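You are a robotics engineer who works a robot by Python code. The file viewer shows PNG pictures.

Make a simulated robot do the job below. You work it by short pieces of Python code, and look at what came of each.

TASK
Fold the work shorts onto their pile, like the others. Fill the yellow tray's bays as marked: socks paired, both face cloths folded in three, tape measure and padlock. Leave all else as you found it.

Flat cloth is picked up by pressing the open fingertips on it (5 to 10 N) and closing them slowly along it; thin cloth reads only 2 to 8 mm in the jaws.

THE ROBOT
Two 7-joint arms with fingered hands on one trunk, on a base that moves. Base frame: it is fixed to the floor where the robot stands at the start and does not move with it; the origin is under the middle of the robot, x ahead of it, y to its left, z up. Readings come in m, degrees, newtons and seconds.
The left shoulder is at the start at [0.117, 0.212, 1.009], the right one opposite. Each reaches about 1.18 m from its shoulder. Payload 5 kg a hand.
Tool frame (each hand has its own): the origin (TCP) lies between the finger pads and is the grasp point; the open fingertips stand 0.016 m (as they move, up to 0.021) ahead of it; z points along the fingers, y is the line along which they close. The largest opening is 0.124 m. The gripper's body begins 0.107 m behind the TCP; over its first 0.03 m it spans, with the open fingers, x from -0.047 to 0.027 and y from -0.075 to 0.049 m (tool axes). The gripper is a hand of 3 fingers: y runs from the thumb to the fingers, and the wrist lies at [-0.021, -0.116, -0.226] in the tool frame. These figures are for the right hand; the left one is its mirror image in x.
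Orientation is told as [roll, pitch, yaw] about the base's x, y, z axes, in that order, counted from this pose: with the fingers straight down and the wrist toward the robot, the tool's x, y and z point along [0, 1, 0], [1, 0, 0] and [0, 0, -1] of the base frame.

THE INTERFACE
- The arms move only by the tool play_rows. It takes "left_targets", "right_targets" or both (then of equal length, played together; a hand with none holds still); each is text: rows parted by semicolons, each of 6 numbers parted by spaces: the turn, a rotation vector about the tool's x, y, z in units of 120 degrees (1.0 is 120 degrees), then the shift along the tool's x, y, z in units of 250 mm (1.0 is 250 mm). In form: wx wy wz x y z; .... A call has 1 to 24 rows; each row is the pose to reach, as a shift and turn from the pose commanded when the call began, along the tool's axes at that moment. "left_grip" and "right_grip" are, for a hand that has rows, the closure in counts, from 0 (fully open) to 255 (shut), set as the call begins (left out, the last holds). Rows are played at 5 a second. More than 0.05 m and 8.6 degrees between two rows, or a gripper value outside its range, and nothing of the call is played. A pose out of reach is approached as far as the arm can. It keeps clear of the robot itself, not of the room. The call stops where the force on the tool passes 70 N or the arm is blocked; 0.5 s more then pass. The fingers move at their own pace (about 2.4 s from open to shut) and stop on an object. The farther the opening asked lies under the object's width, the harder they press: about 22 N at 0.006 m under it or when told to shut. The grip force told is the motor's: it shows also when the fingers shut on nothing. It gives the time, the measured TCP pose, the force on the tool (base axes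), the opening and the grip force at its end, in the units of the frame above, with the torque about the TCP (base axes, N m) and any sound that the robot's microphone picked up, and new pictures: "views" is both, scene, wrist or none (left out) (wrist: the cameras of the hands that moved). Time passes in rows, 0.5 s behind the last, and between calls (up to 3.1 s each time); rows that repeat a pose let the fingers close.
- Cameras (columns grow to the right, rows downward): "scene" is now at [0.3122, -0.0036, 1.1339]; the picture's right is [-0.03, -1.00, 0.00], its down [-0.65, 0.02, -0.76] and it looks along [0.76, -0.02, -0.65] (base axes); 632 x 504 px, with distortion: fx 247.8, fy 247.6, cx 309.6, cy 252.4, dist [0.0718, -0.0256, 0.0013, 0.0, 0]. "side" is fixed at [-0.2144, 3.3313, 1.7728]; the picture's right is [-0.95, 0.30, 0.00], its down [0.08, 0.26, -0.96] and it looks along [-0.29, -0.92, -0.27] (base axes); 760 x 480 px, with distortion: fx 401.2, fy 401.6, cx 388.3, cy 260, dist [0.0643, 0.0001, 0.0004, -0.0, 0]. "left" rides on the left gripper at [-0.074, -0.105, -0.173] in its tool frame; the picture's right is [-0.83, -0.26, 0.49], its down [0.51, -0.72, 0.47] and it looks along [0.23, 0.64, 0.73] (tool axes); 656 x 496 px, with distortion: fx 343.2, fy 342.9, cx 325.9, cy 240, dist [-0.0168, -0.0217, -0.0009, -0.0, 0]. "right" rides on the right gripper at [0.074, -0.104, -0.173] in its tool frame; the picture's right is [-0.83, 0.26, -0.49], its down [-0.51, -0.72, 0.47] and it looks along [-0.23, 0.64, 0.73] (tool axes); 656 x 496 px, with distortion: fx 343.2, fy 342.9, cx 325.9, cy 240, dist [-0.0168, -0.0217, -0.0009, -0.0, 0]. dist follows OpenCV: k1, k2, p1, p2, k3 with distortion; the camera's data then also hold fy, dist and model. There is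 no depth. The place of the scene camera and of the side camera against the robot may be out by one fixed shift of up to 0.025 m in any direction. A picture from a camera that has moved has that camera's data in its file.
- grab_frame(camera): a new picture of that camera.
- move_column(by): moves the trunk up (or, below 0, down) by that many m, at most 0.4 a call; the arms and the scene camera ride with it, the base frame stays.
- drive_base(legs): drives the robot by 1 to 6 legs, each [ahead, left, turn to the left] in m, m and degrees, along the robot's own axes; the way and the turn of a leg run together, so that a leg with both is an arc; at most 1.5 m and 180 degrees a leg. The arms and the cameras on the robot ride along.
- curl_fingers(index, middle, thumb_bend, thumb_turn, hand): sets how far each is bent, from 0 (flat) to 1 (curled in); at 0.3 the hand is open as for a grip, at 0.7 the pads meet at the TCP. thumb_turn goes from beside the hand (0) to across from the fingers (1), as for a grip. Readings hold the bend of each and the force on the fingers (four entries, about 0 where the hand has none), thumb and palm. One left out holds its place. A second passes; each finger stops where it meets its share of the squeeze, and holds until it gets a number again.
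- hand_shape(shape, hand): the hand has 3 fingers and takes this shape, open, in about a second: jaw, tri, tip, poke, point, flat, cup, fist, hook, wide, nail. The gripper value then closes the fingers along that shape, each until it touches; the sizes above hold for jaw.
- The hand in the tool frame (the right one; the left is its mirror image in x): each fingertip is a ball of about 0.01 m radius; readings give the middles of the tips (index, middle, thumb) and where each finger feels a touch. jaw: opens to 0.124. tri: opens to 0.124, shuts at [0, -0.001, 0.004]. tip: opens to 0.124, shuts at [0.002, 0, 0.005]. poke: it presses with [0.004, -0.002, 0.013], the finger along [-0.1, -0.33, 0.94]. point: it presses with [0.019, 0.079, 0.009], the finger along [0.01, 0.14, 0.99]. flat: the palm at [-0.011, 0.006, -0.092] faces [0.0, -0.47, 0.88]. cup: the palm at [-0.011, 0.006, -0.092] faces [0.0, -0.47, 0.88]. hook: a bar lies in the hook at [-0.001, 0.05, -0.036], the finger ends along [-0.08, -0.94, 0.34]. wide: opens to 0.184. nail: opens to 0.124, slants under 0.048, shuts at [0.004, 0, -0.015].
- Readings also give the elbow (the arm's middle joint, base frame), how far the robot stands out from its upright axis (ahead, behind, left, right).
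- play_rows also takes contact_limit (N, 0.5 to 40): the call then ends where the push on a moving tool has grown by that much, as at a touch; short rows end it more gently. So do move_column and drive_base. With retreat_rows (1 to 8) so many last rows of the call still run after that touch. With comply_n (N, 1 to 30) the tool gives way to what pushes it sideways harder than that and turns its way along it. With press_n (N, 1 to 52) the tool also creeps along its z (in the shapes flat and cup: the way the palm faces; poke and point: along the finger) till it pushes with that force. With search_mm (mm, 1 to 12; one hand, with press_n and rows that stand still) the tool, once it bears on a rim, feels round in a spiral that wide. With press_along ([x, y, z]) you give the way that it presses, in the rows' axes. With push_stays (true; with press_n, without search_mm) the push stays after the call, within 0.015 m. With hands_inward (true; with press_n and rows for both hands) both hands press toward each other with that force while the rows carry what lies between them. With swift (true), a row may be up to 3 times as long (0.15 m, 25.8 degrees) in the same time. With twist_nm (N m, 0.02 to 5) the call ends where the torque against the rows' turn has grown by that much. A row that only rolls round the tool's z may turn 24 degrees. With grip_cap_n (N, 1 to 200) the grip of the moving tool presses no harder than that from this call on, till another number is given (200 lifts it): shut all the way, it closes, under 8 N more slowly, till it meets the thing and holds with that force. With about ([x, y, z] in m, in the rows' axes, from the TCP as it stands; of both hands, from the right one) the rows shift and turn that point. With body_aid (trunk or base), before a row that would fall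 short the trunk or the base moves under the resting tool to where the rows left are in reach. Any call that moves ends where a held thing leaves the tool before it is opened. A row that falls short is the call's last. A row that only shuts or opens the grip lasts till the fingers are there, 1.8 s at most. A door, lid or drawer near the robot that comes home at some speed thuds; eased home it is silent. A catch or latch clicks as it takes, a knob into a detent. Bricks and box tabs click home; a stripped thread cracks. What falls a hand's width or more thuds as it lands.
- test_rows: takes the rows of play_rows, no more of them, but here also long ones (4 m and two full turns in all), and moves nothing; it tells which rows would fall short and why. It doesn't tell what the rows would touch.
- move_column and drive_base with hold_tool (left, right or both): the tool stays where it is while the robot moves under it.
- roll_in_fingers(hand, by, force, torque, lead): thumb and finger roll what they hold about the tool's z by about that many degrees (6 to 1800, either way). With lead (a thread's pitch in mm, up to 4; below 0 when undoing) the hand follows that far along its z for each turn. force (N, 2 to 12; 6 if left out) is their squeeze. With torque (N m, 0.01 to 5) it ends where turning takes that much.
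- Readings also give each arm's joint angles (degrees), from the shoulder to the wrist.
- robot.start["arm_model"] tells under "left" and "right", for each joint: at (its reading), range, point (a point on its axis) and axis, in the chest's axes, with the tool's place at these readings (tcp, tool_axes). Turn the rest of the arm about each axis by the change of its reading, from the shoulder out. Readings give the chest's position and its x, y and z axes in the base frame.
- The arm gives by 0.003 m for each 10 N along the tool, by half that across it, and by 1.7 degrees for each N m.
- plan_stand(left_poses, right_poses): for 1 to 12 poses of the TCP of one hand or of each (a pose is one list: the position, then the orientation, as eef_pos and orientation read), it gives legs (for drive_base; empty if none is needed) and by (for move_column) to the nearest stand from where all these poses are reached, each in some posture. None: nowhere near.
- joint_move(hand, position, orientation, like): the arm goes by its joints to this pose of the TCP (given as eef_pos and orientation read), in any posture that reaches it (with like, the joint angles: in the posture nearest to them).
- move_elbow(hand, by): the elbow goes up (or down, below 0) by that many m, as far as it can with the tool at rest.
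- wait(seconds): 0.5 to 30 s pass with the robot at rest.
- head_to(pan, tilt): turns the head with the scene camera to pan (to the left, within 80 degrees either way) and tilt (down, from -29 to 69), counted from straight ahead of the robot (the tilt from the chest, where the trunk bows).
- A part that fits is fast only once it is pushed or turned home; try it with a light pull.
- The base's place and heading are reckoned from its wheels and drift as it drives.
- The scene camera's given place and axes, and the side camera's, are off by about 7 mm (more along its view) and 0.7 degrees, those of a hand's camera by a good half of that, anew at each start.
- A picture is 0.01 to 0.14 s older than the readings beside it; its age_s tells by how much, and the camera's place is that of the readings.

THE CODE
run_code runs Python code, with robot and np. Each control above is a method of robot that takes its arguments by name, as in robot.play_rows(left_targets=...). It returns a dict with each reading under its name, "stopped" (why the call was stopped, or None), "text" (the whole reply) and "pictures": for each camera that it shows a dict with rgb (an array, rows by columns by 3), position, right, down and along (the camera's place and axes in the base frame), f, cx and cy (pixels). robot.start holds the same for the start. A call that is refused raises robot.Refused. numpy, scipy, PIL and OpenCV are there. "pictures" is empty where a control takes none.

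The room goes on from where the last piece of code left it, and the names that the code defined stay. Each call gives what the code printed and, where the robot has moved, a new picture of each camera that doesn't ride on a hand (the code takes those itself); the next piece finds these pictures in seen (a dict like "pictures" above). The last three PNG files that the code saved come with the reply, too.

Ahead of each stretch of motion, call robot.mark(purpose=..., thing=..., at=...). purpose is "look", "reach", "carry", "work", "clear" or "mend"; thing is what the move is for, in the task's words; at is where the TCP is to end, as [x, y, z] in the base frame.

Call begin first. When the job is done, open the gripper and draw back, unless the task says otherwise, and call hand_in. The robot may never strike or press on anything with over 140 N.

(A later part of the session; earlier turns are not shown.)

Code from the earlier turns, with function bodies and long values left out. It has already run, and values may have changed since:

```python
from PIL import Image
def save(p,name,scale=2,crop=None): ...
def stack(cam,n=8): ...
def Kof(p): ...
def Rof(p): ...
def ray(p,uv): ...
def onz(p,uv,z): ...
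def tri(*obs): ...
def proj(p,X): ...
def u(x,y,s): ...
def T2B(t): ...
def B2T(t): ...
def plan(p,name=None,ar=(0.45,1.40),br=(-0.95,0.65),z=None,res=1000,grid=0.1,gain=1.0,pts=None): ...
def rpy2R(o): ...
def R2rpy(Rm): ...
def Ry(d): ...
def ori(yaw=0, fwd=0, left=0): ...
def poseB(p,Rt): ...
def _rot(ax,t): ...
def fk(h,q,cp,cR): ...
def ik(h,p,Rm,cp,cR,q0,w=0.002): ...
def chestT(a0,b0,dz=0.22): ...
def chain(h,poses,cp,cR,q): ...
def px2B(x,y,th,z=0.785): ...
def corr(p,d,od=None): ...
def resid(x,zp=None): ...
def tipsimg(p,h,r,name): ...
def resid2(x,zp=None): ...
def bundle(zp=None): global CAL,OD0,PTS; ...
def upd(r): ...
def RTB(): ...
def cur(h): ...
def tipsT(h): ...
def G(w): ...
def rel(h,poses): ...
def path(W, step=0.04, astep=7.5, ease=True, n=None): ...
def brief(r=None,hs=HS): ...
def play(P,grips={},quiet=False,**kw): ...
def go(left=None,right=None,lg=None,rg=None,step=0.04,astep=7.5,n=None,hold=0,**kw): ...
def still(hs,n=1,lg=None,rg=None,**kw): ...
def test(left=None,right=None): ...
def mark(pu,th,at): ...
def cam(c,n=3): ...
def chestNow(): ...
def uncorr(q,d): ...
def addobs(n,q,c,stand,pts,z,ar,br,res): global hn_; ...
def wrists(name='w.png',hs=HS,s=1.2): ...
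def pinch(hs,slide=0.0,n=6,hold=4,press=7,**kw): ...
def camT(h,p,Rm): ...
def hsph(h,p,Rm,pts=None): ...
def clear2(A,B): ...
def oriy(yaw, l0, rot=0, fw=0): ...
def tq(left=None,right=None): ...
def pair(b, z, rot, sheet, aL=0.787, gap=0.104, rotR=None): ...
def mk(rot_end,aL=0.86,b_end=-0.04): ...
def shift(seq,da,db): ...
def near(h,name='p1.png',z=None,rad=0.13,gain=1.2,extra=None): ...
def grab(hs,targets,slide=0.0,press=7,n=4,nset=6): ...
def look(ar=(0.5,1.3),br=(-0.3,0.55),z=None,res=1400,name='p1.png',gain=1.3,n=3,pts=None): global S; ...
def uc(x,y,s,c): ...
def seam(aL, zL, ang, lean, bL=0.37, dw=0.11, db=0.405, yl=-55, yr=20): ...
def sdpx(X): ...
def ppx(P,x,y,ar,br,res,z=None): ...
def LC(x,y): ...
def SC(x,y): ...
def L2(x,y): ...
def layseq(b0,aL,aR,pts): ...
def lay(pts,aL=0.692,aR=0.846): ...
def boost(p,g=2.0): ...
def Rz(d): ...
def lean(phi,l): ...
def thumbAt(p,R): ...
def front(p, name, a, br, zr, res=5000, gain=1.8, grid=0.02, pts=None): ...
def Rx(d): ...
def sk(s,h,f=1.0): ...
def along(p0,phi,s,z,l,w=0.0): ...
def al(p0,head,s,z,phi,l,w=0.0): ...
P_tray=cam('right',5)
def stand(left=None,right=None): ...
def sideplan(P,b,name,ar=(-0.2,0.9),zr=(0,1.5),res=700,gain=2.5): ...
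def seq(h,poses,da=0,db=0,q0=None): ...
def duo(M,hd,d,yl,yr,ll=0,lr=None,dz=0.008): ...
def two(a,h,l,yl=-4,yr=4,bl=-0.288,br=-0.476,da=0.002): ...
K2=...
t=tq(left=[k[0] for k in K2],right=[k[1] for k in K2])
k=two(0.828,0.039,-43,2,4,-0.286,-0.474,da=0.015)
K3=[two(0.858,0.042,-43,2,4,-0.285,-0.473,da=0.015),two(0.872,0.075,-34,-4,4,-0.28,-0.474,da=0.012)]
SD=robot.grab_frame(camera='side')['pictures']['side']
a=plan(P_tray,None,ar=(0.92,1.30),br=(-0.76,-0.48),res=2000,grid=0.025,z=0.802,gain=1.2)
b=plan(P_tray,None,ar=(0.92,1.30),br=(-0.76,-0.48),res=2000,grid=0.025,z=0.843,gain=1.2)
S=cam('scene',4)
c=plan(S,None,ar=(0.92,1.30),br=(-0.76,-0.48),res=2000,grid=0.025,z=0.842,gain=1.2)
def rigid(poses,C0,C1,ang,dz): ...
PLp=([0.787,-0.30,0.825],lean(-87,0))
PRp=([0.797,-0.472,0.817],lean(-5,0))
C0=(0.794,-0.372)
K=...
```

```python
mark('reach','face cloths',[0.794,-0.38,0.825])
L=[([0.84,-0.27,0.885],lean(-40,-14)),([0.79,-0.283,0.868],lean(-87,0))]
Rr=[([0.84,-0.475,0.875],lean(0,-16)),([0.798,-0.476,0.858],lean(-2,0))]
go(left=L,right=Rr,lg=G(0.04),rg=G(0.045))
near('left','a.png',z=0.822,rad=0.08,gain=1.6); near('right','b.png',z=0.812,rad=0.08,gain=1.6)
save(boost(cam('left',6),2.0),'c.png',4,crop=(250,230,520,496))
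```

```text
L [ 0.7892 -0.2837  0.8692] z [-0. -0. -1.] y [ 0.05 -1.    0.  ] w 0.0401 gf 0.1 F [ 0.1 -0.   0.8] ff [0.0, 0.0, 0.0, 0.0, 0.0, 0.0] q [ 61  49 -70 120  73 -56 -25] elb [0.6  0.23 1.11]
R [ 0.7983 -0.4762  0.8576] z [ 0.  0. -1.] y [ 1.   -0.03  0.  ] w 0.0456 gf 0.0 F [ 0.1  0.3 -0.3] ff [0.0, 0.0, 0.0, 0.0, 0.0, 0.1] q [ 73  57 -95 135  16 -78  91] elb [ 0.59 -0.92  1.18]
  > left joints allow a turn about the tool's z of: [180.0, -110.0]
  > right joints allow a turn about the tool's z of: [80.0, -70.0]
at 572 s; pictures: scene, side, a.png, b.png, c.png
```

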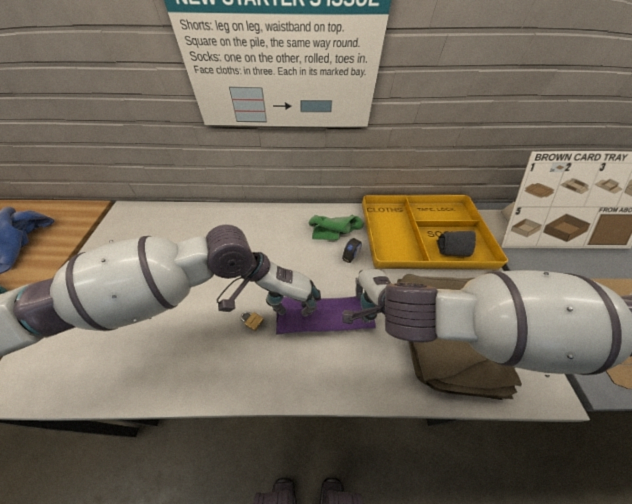

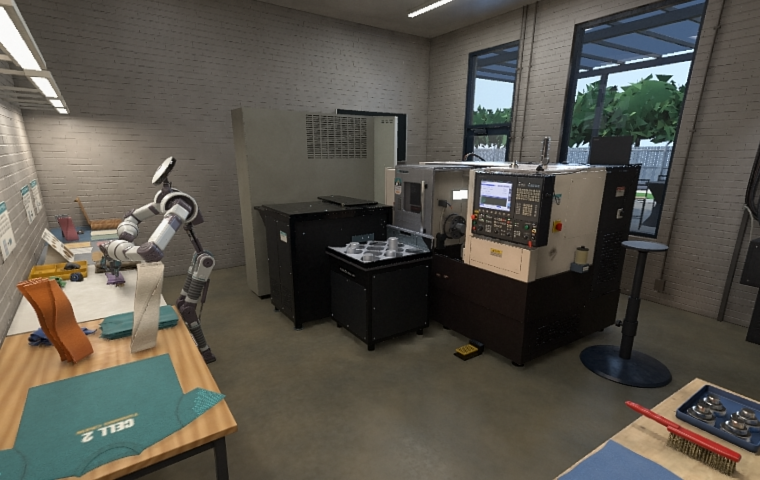

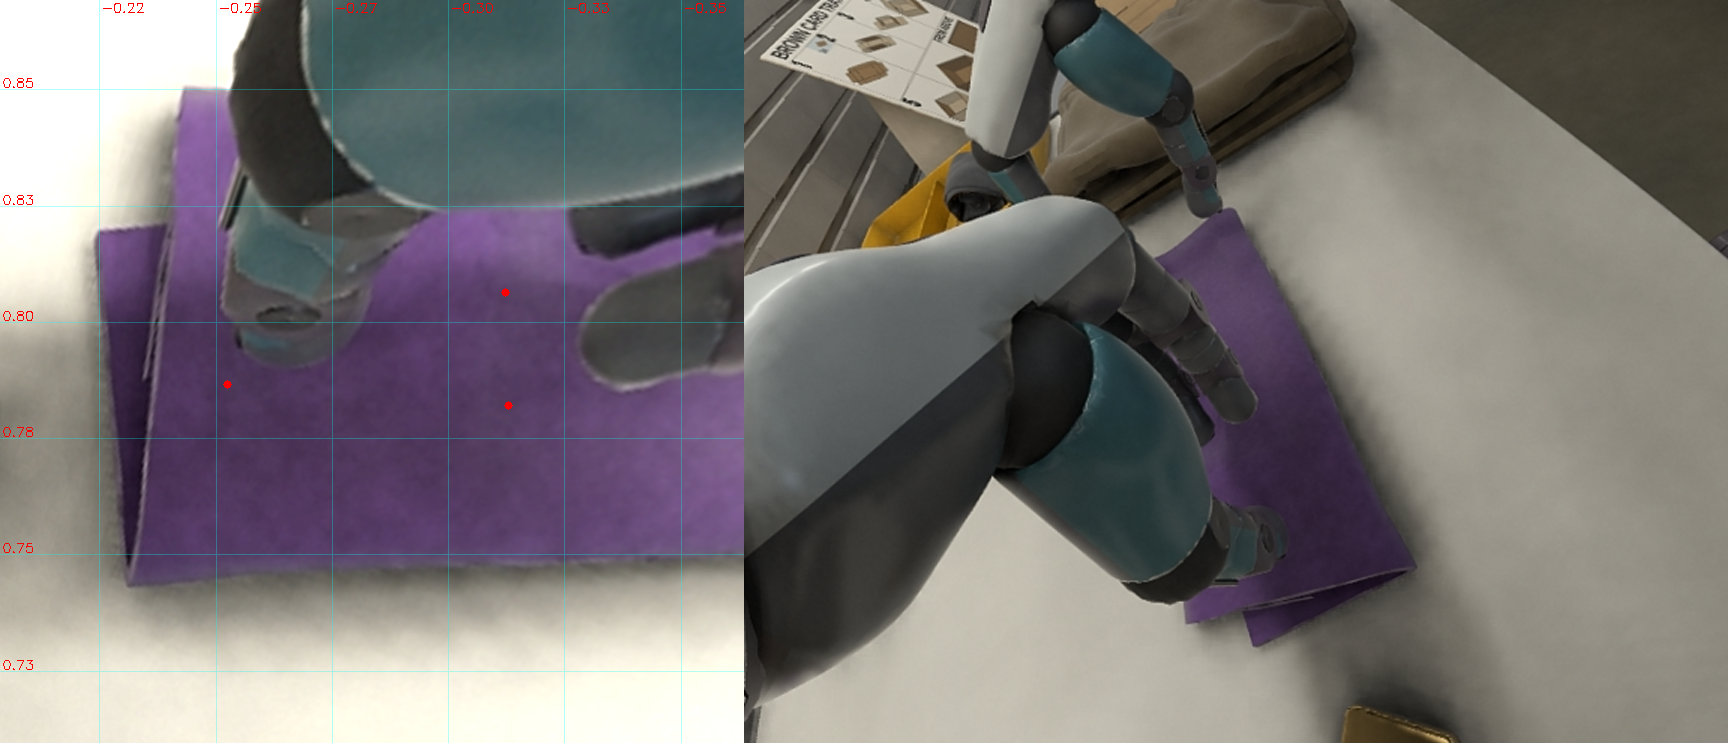

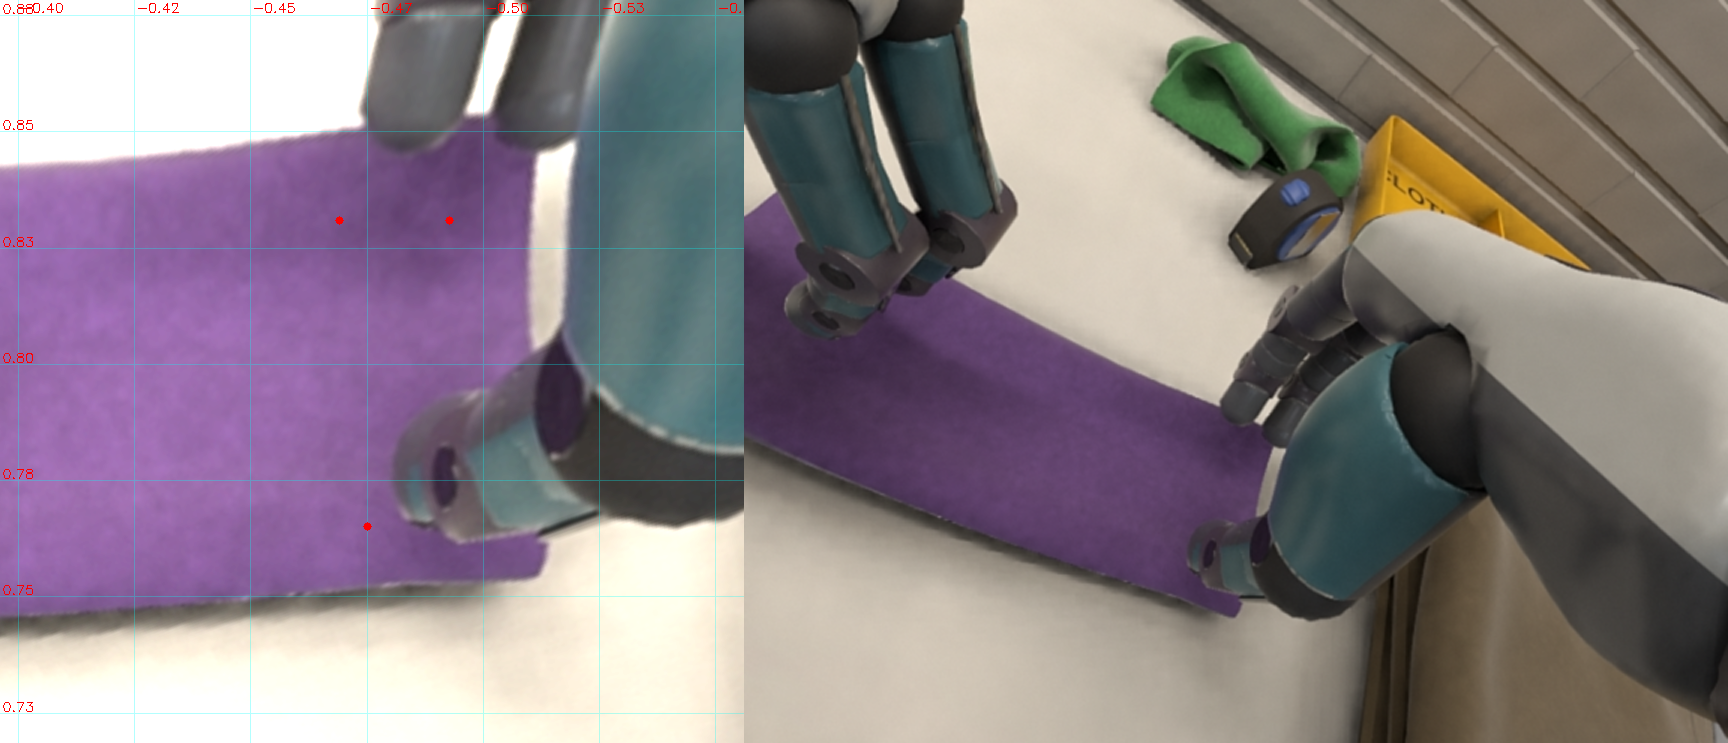

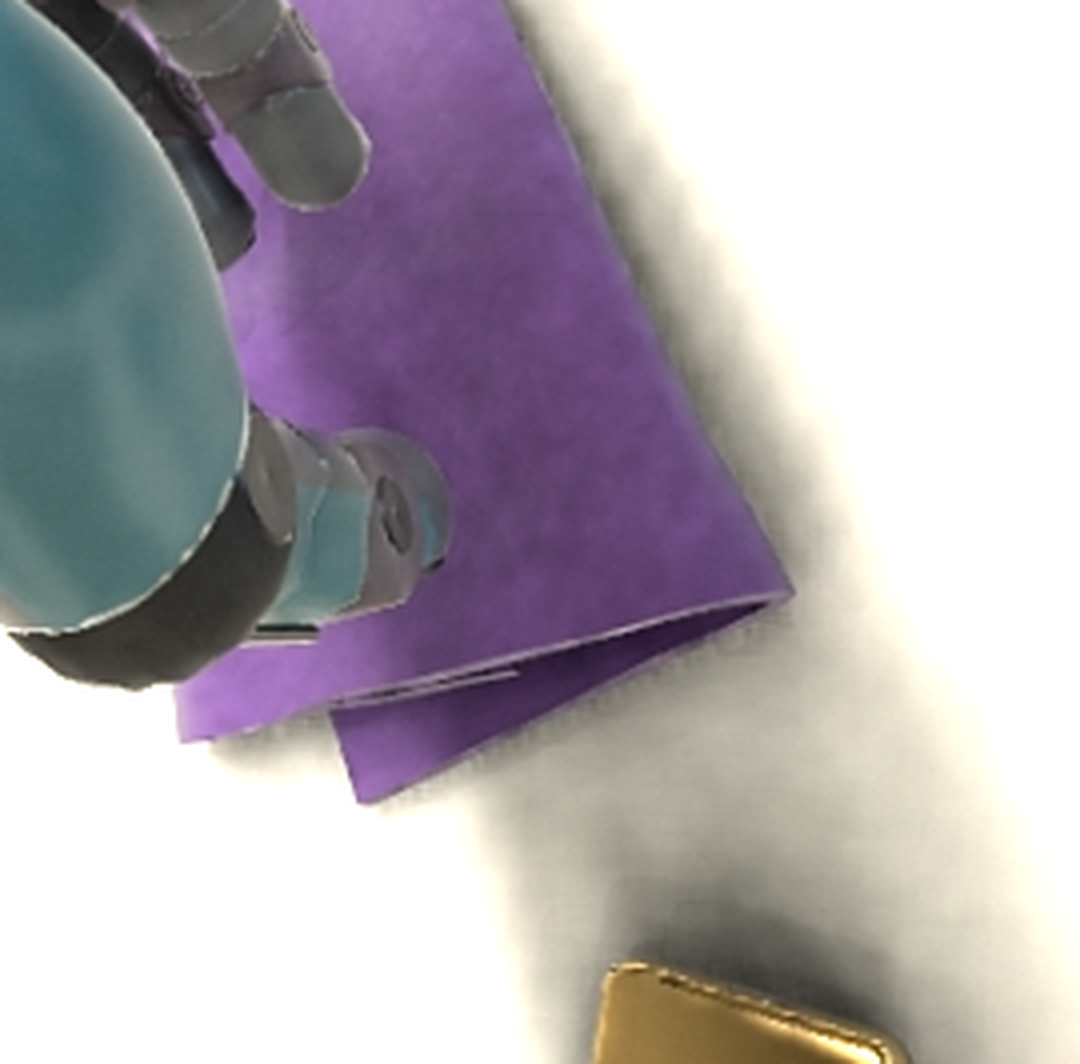

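```python
mark('mend','face cloths',[0.838,-0.38,0.822])
go(left=[([0.815,-0.284,0.868],lean(-40,0)),([0.837,-0.284,0.85],lean(-2,-1))],right=[([0.82,-0.476,0.857],lean(1,0)),([0.839,-0.476,0.841],lean(4,-1))],lg=G(0.033),rg=G(0.033))
near('left','a.png',z=0.82,rad=0.07,gain=1.6); near('right','b.png',z=0.811,rad=0.07,gain=1.6)
```

```text
L [ 0.8365 -0.2839  0.8492] z [-0.02 -0.   -1.  ] y [ 1.   -0.03 -0.02] w 0.0333 gf 0.1 F [-0.2 -0.   0.1] ff [0.0, 0.0, 0.0, 0.1, 0.0, 0.0] q [ 43  35 -58 126  10 -90  63] elb [0.55 0.14 0.98]
R [ 0.8398 -0.477   0.8406] z [-0.02 -0.   -1.  ] y [ 1.    0.07 -0.02] w 0.0323 gf 0.0 F [-0.   0.2 -0.3] ff [0.0, 0.0, 0.1, 0.1, 0.0, 0.1] q [ 75  56 -96 128  20 -70  84] elb [ 0.6  -0.91  1.18]
  > left joints allow a turn about the tool's z of: [260.0, -50.0]
  > right joints allow a turn about the tool's z of: [90.0, -60.0]
at 575 s; pictures: scene, side, a.png, b.png
```

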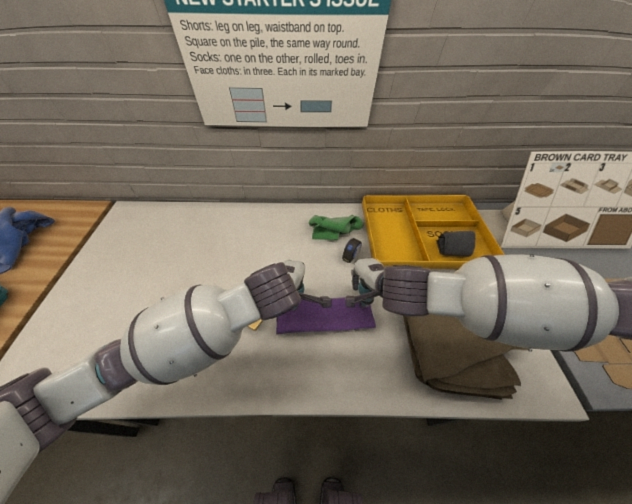

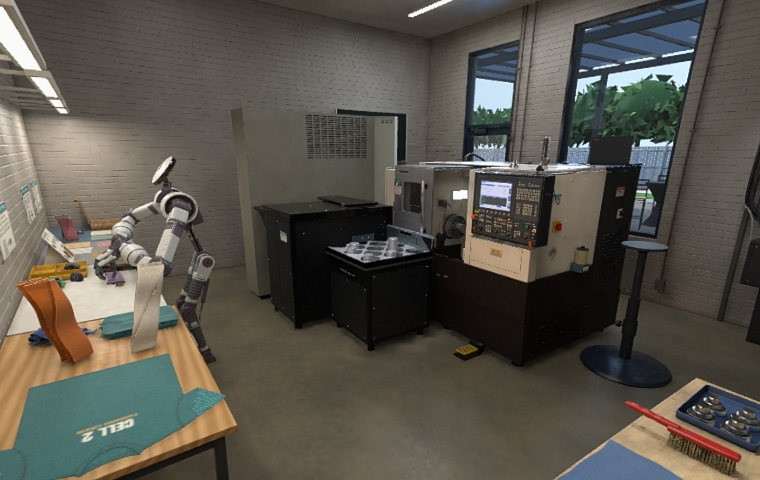

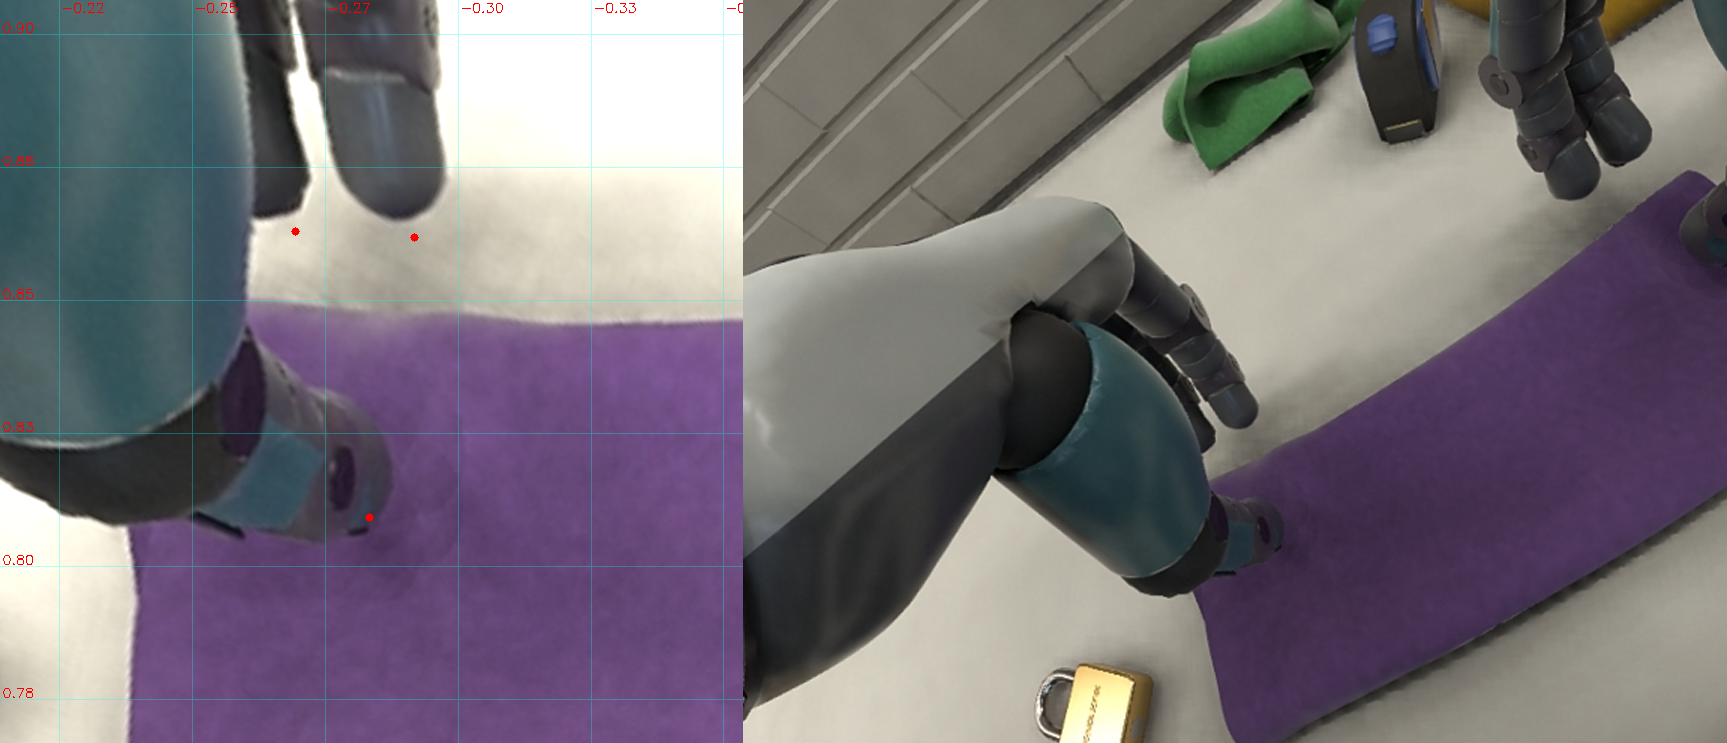

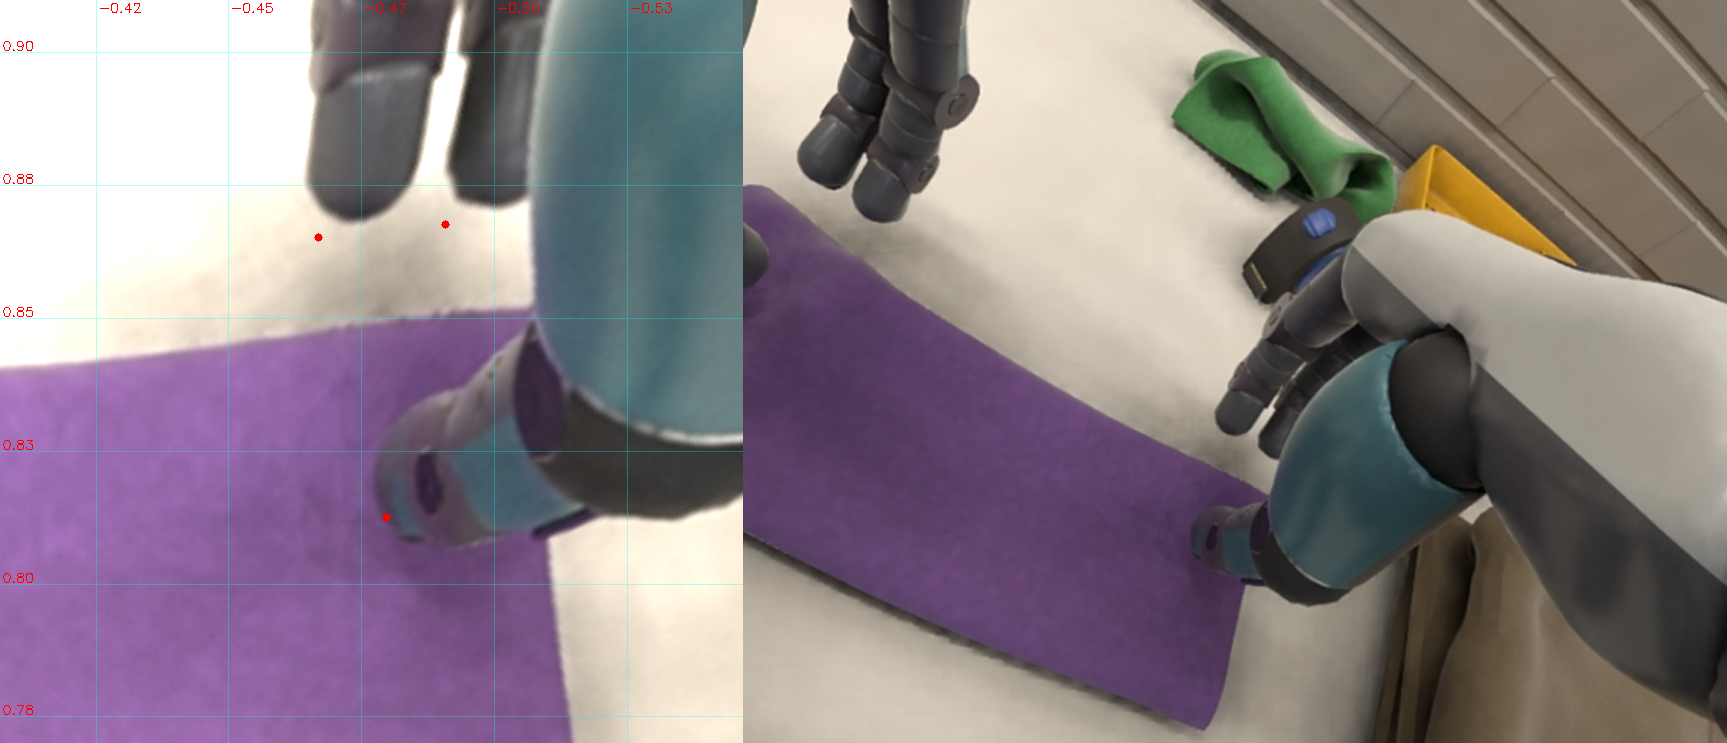

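```python
grab(['left','right'],[([0.8355,-0.284,0.834],lean(-2,-1)),([0.8385,-0.476,0.826],lean(4,-1))],press=7,n=5)
pl,Rl=cur('left'); pr,Rr_=cur('right')
go(left=[([pl[0],pl[1]-0.003,0.868],lean(-2,0))],right=[([pr[0],pr[1]+0.003,0.859],lean(4,0))],step=0.012)
look(ar=(0.66,1.0),br=(-0.55,-0.18),res=2200,name='b.png',gain=1.5,z=0.802,n=2,pts=np.r_[tipsT('left'),tipsT('right')])
wrists('c.png',['left','right'],1.3)
SD=robot.grab_frame(camera='side')['pictures']['side']
sideplan(SD,-0.24,'a.png',ar=(0.65,0.95),zr=(0.75,0.93),res=3000,gain=1.6)
```

```text
contact [array([ 0.8358, -0.2841,  0.826 ]), array([ 0.8372, -0.475 ,  0.8184])] [6.4, 6.3]
L [ 0.8356 -0.2839  0.826 ] z [-0.02  0.   -1.  ] y [ 1.   -0.03 -0.02] w 0.0 gf 22.5 F [ 0.2 -0.2  6.9] ff [0.0, 0.0, 0.0, 0.1, 0.0, 0.1] q [ 42  35 -59 124   9 -88  63] elb [0.54 0.14 0.98]
R [ 0.8368 -0.4745  0.8185] z [-0.02 -0.   -1.  ] y [ 1.    0.07 -0.02] w 0.0 gf 21.9 F [-1.3  2.   6. ] ff [0.0, 0.0, 0.0, 0.0, 0.0, 0.0] q [ 73  55 -96 126  18 -69  84] elb [ 0.6  -0.91  1.17]
  > left_mean force: [-0.48, -0.92, 6.75]
  > right_mean force: [-1.0, 0.41, 6.91]
  > left joints allow a turn about the tool's z of: [260.0, -40.0]
  > right joints allow a turn about the tool's z of: [90.0, -60.0]
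L [ 0.836  -0.2869  0.8649] z [ 0. -0. -1.] y [ 1.   -0.04  0.  ] w 0.0 gf 22.0 F [-0.2 -0.7 -0.4] ff [0.0, 0.1, 0.1, 0.0, 0.0, 0.0] q [ 43  35 -58 128  10 -92  63] elb [0.55 0.13 0.98]
R [ 0.838  -0.4726  0.8571] z [-0.    0.01 -1.  ] y [ 1.    0.07 -0.  ] w 0.0 gf 21.9 F [ 0.4  0.2 -0.5] ff [0.0, 0.1, 0.0, 0.0, 0.0, 0.0] q [ 75  56 -94 130  20 -71  83] elb [ 0.6  -0.92  1.18]
  > left joints allow a turn about the tool's z of: [260.0, -30.0]
  > right joints allow a turn about the tool's z of: [90.0, -60.0]
at 583 s; pictures: scene, side, b.png, c.png, a.png
```

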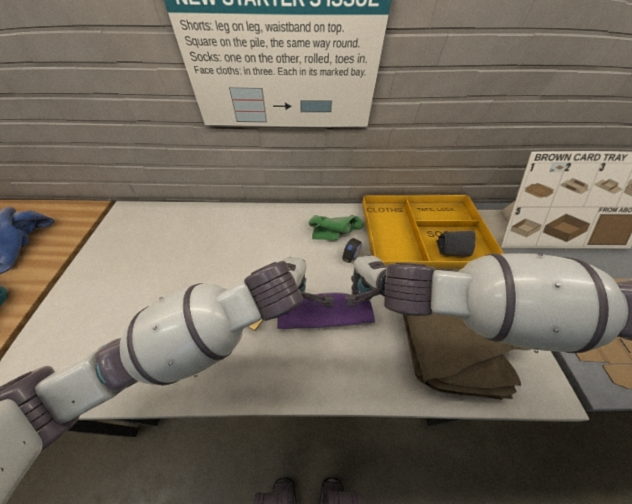

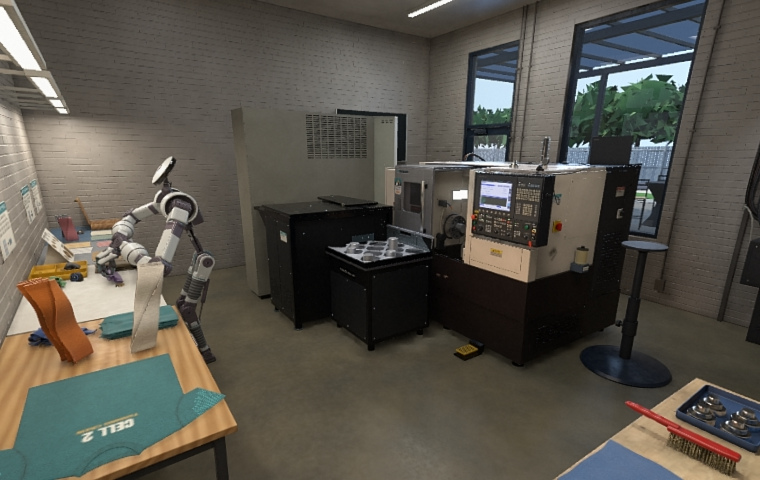

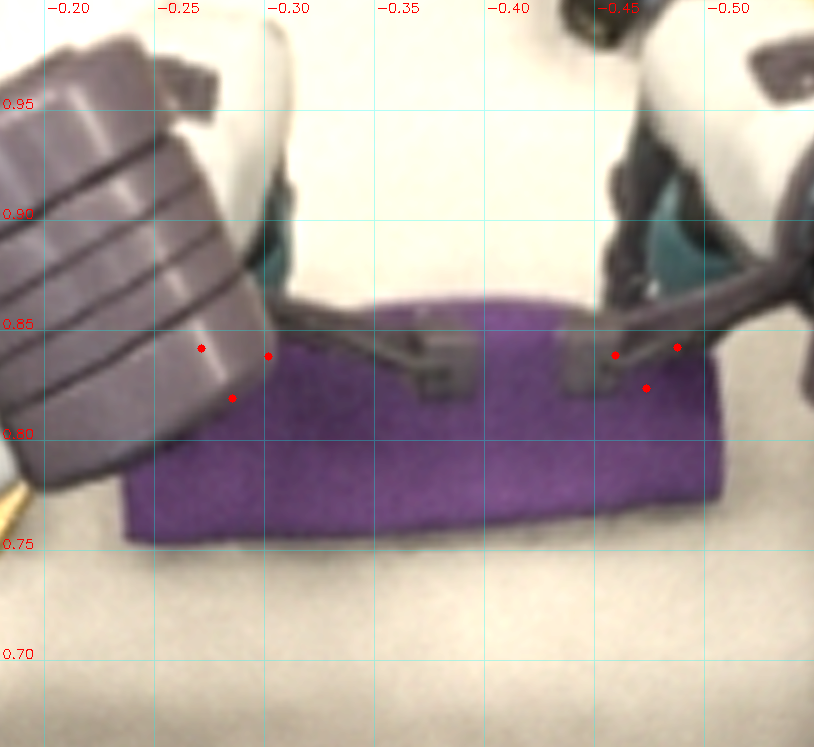

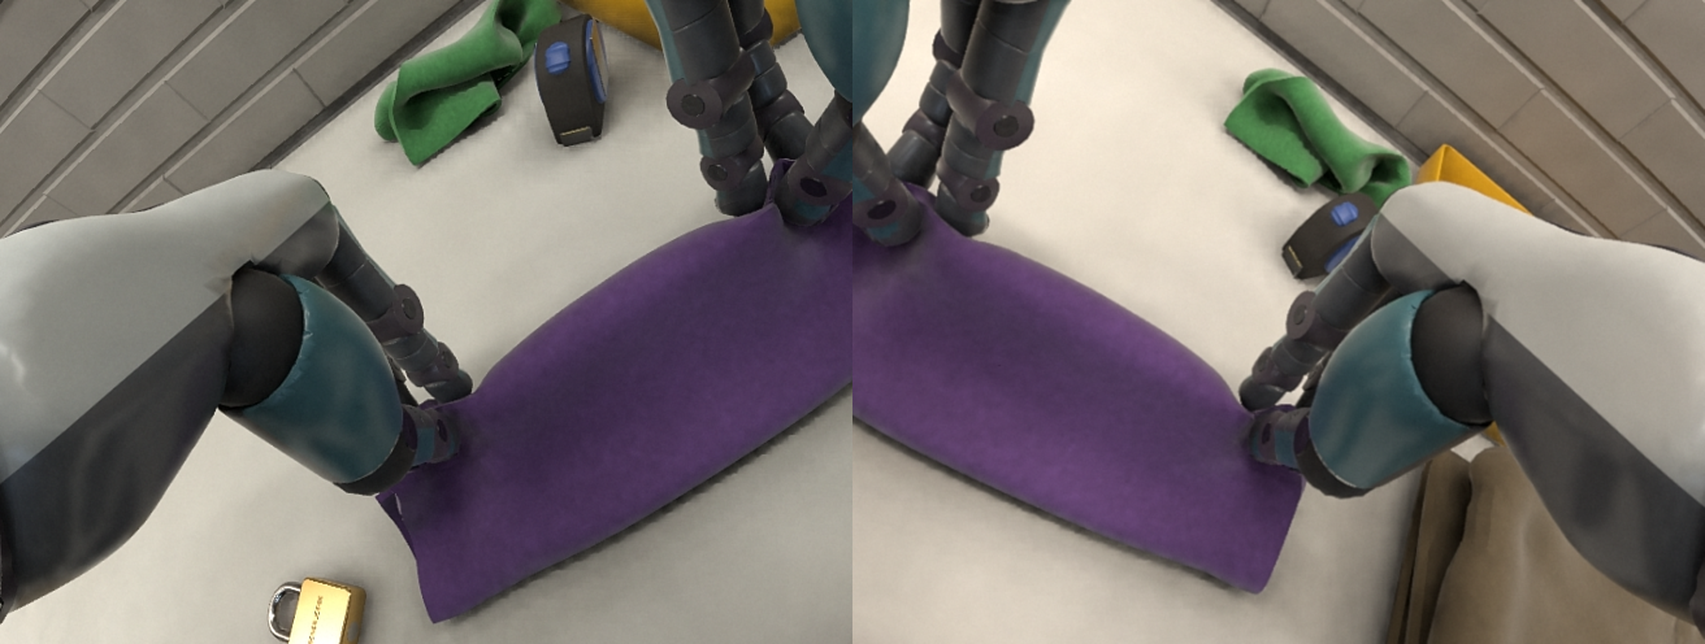

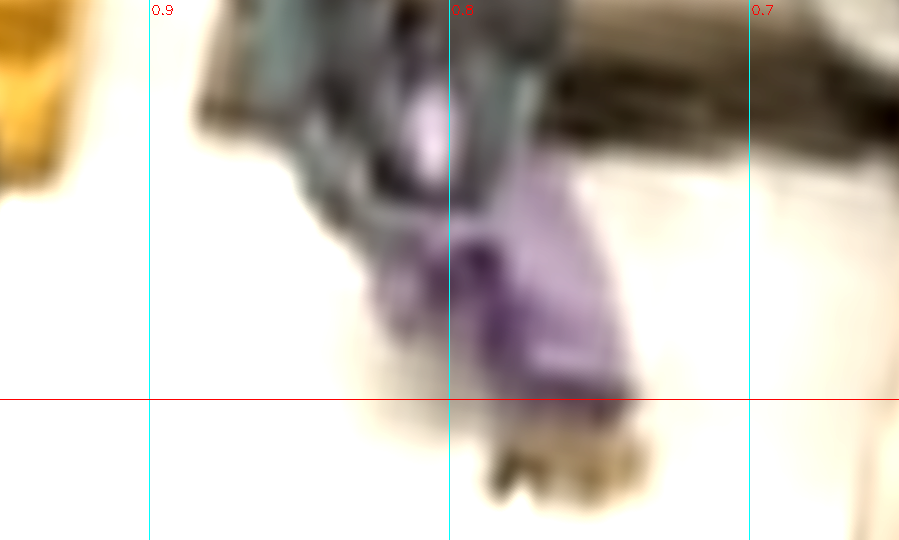

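```python
go(left=[([0.836,-0.287,0.93],lean(-3,0))],right=[([0.838,-0.4725,0.921],lean(4,0))],step=0.015)
S=cam('scene',1)
front(S,'b.png',0.835,(-0.56,-0.18),(0.76,1.0),res=2200,gain=1.5)
wrists('c.png',['left','right'],1.3)
SD=robot.grab_frame(camera='side')['pictures']['side']
sideplan(SD,-0.24,'a.png',ar=(0.68,0.95),zr=(0.75,0.98),res=3000,gain=1.6)
```

```text
L [ 0.8355 -0.287   0.9294] z [ 0.01 -0.   -1.  ] y [ 1.   -0.05  0.01] w 0.0 gf 22.0 F [-0.4  0.2 -0.5] ff [0.0, 0.1, 0.0, 0.0, 0.0, 0.0] q [ 48  34 -55 132  15 -98  61] elb [0.58 0.13 1.  ]
R [ 0.8366 -0.4726  0.9203] z [ 0. -0. -1.] y [1.   0.07 0.  ] w 0.0 gf 22.2 F [-0.1  0.1 -0.4] ff [0.1, 0.0, 0.1, 0.1, 0.1, 0.0] q [ 80  58 -91 135  27 -76  82] elb [ 0.6  -0.92  1.21]
  > left joints allow a turn about the tool's z of: [260.0, -20.0]
  > right joints allow a turn about the tool's z of: [90.0, -250.0]
at 589 s; pictures: scene, side, b.png, c.png, a.png
```

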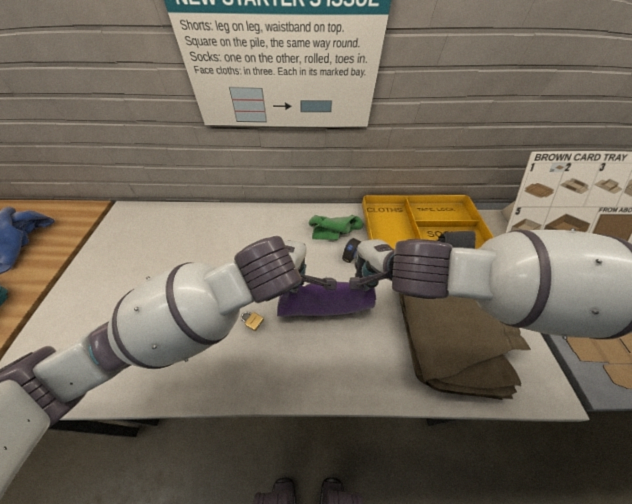

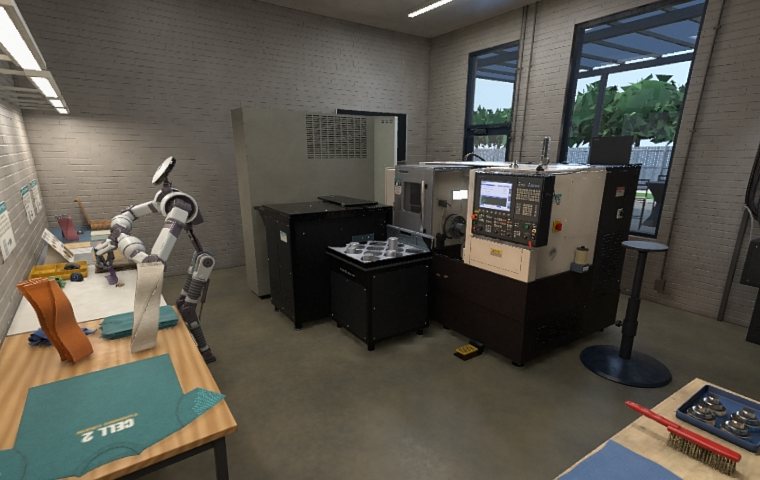

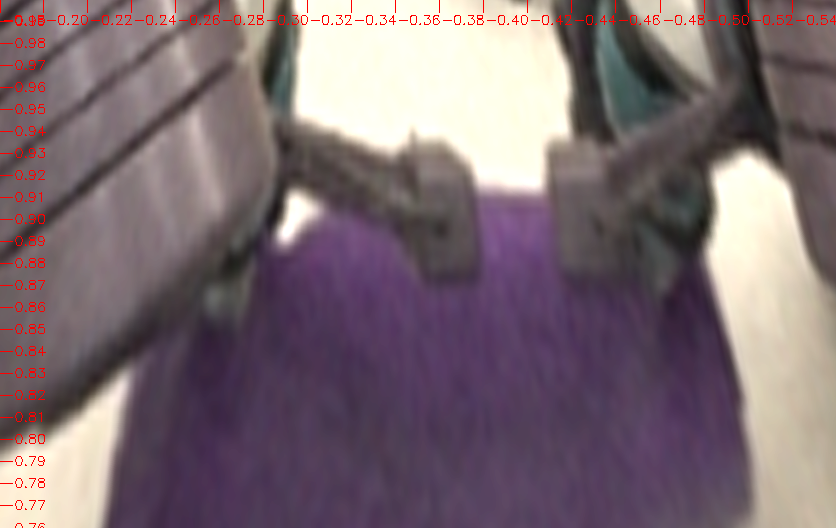

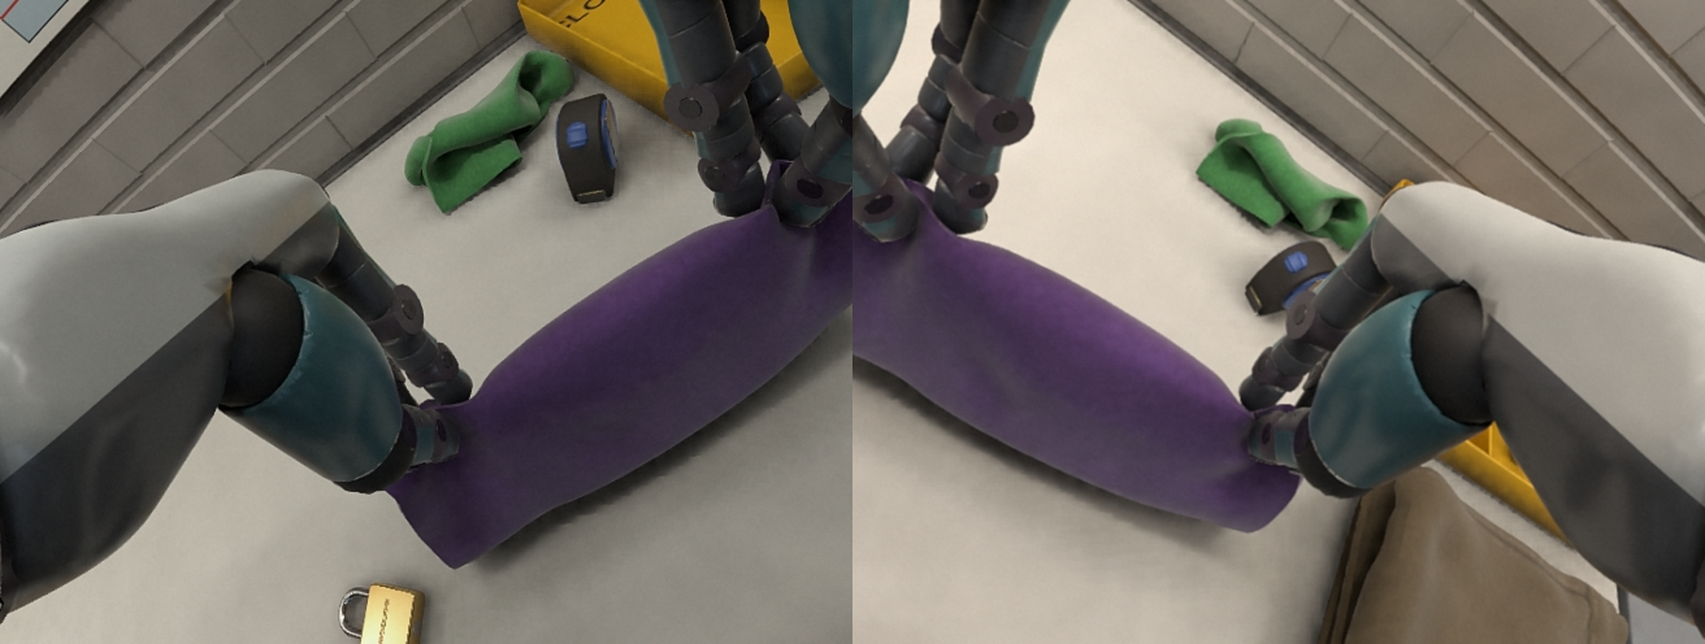

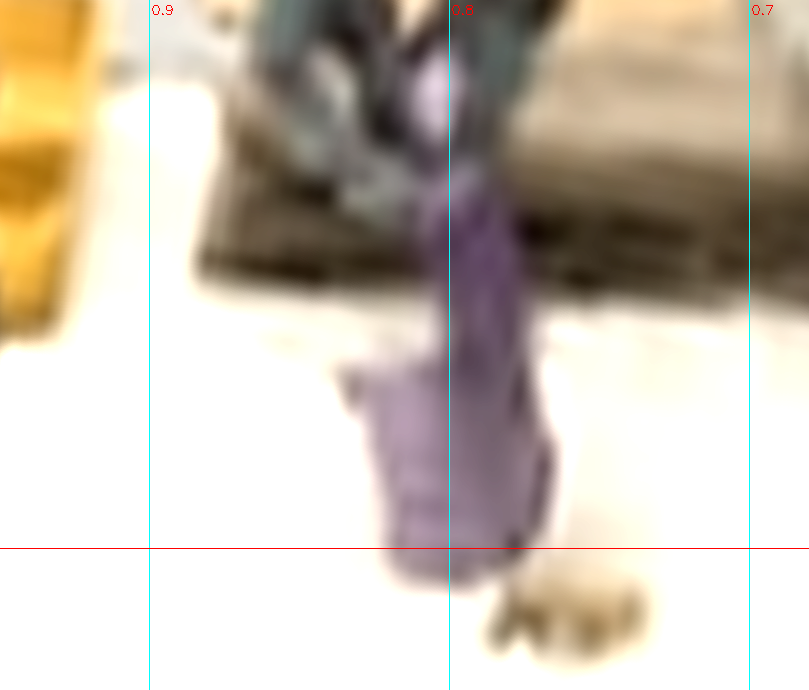

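```python
mark('work','face cloths',[0.85,-0.38,0.843])
def two(a,h,l,yl=-4,yr=4,bl=-0.287,br=-0.4725,da=0.002):
    return ([a,bl,0.808+h],lean(yl,l)),([a+da,br,0.799+h],lean(yr,l))
K2=[two(0.802,0.104,-8,-2,4,da=0.004),two(0.786,0.08,-25,-1,4,da=0.006),two(0.802,0.063,-37,0,4,da=0.008),two(0.826,0.05,-42,1,4,da=0.01),two(0.842,0.042,-43,2,4,da=0.012)]
t=tq(left=[k[0] for k in K2],right=[k[1] for k in K2]); print(t)
if 'short' not in t:
    go(left=[k[0] for k in K2],right=[k[1] for k in K2],step=0.012)
    look(ar=(0.66,1.0),br=(-0.55,-0.18),res=2200,name='b.png',gain=1.5,z=0.806,n=3,pts=np.r_[tipsT('left'),tipsT('right')])
    wrists('c.png',['left','right'],1.3)
    PL=cam('left',3); PR=cam('right',3)
    a=plan(PL,None,ar=(0.72,0.92),br=(-0.55,-0.2),res=2400,grid=0.025,z=0.811,gain=1.8,pts=tipsT('left'))
    b=plan(PR,None,ar=(0.72,0.92),br=(-0.55,-0.2),res=2400,grid=0.025,z=0.801,gain=1.8,pts=tipsT('right'))
    Image.fromarray(np.hstack([a,b])).save('a.png')
```

```text
every row is in reach
L [ 0.8418 -0.2873  0.8503] z [-0.68 -0.01 -0.73] y [ 0.73  0.02 -0.68] w 0.0 gf 21.9 F [-0.4 -0.6  0.5] ff [0.0, 0.0, 0.0, 0.0, 0.0, 0.0] q [  60   30  -61  103   58 -103   62] elb [0.66 0.1  1.04]
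R [ 0.8549 -0.4718  0.8414] z [-0.68 -0.05 -0.73] y [ 0.73  0.06 -0.68] w 0.0 gf 22.1 F [-0.   0.2 -0.3] ff [0.0, 0.1, 0.0, 0.0, 0.1, 0.0] q [ 83  44 -91 103  75 -80  55] elb [ 0.68 -0.85  1.2 ]
  > left joints allow a turn about the tool's z of: [200.0, -40.0]
  > right joints allow a turn about the tool's z of: [40.0, -170.0]
at 592 s; pictures: scene, side, b.png, c.png, a.png
```

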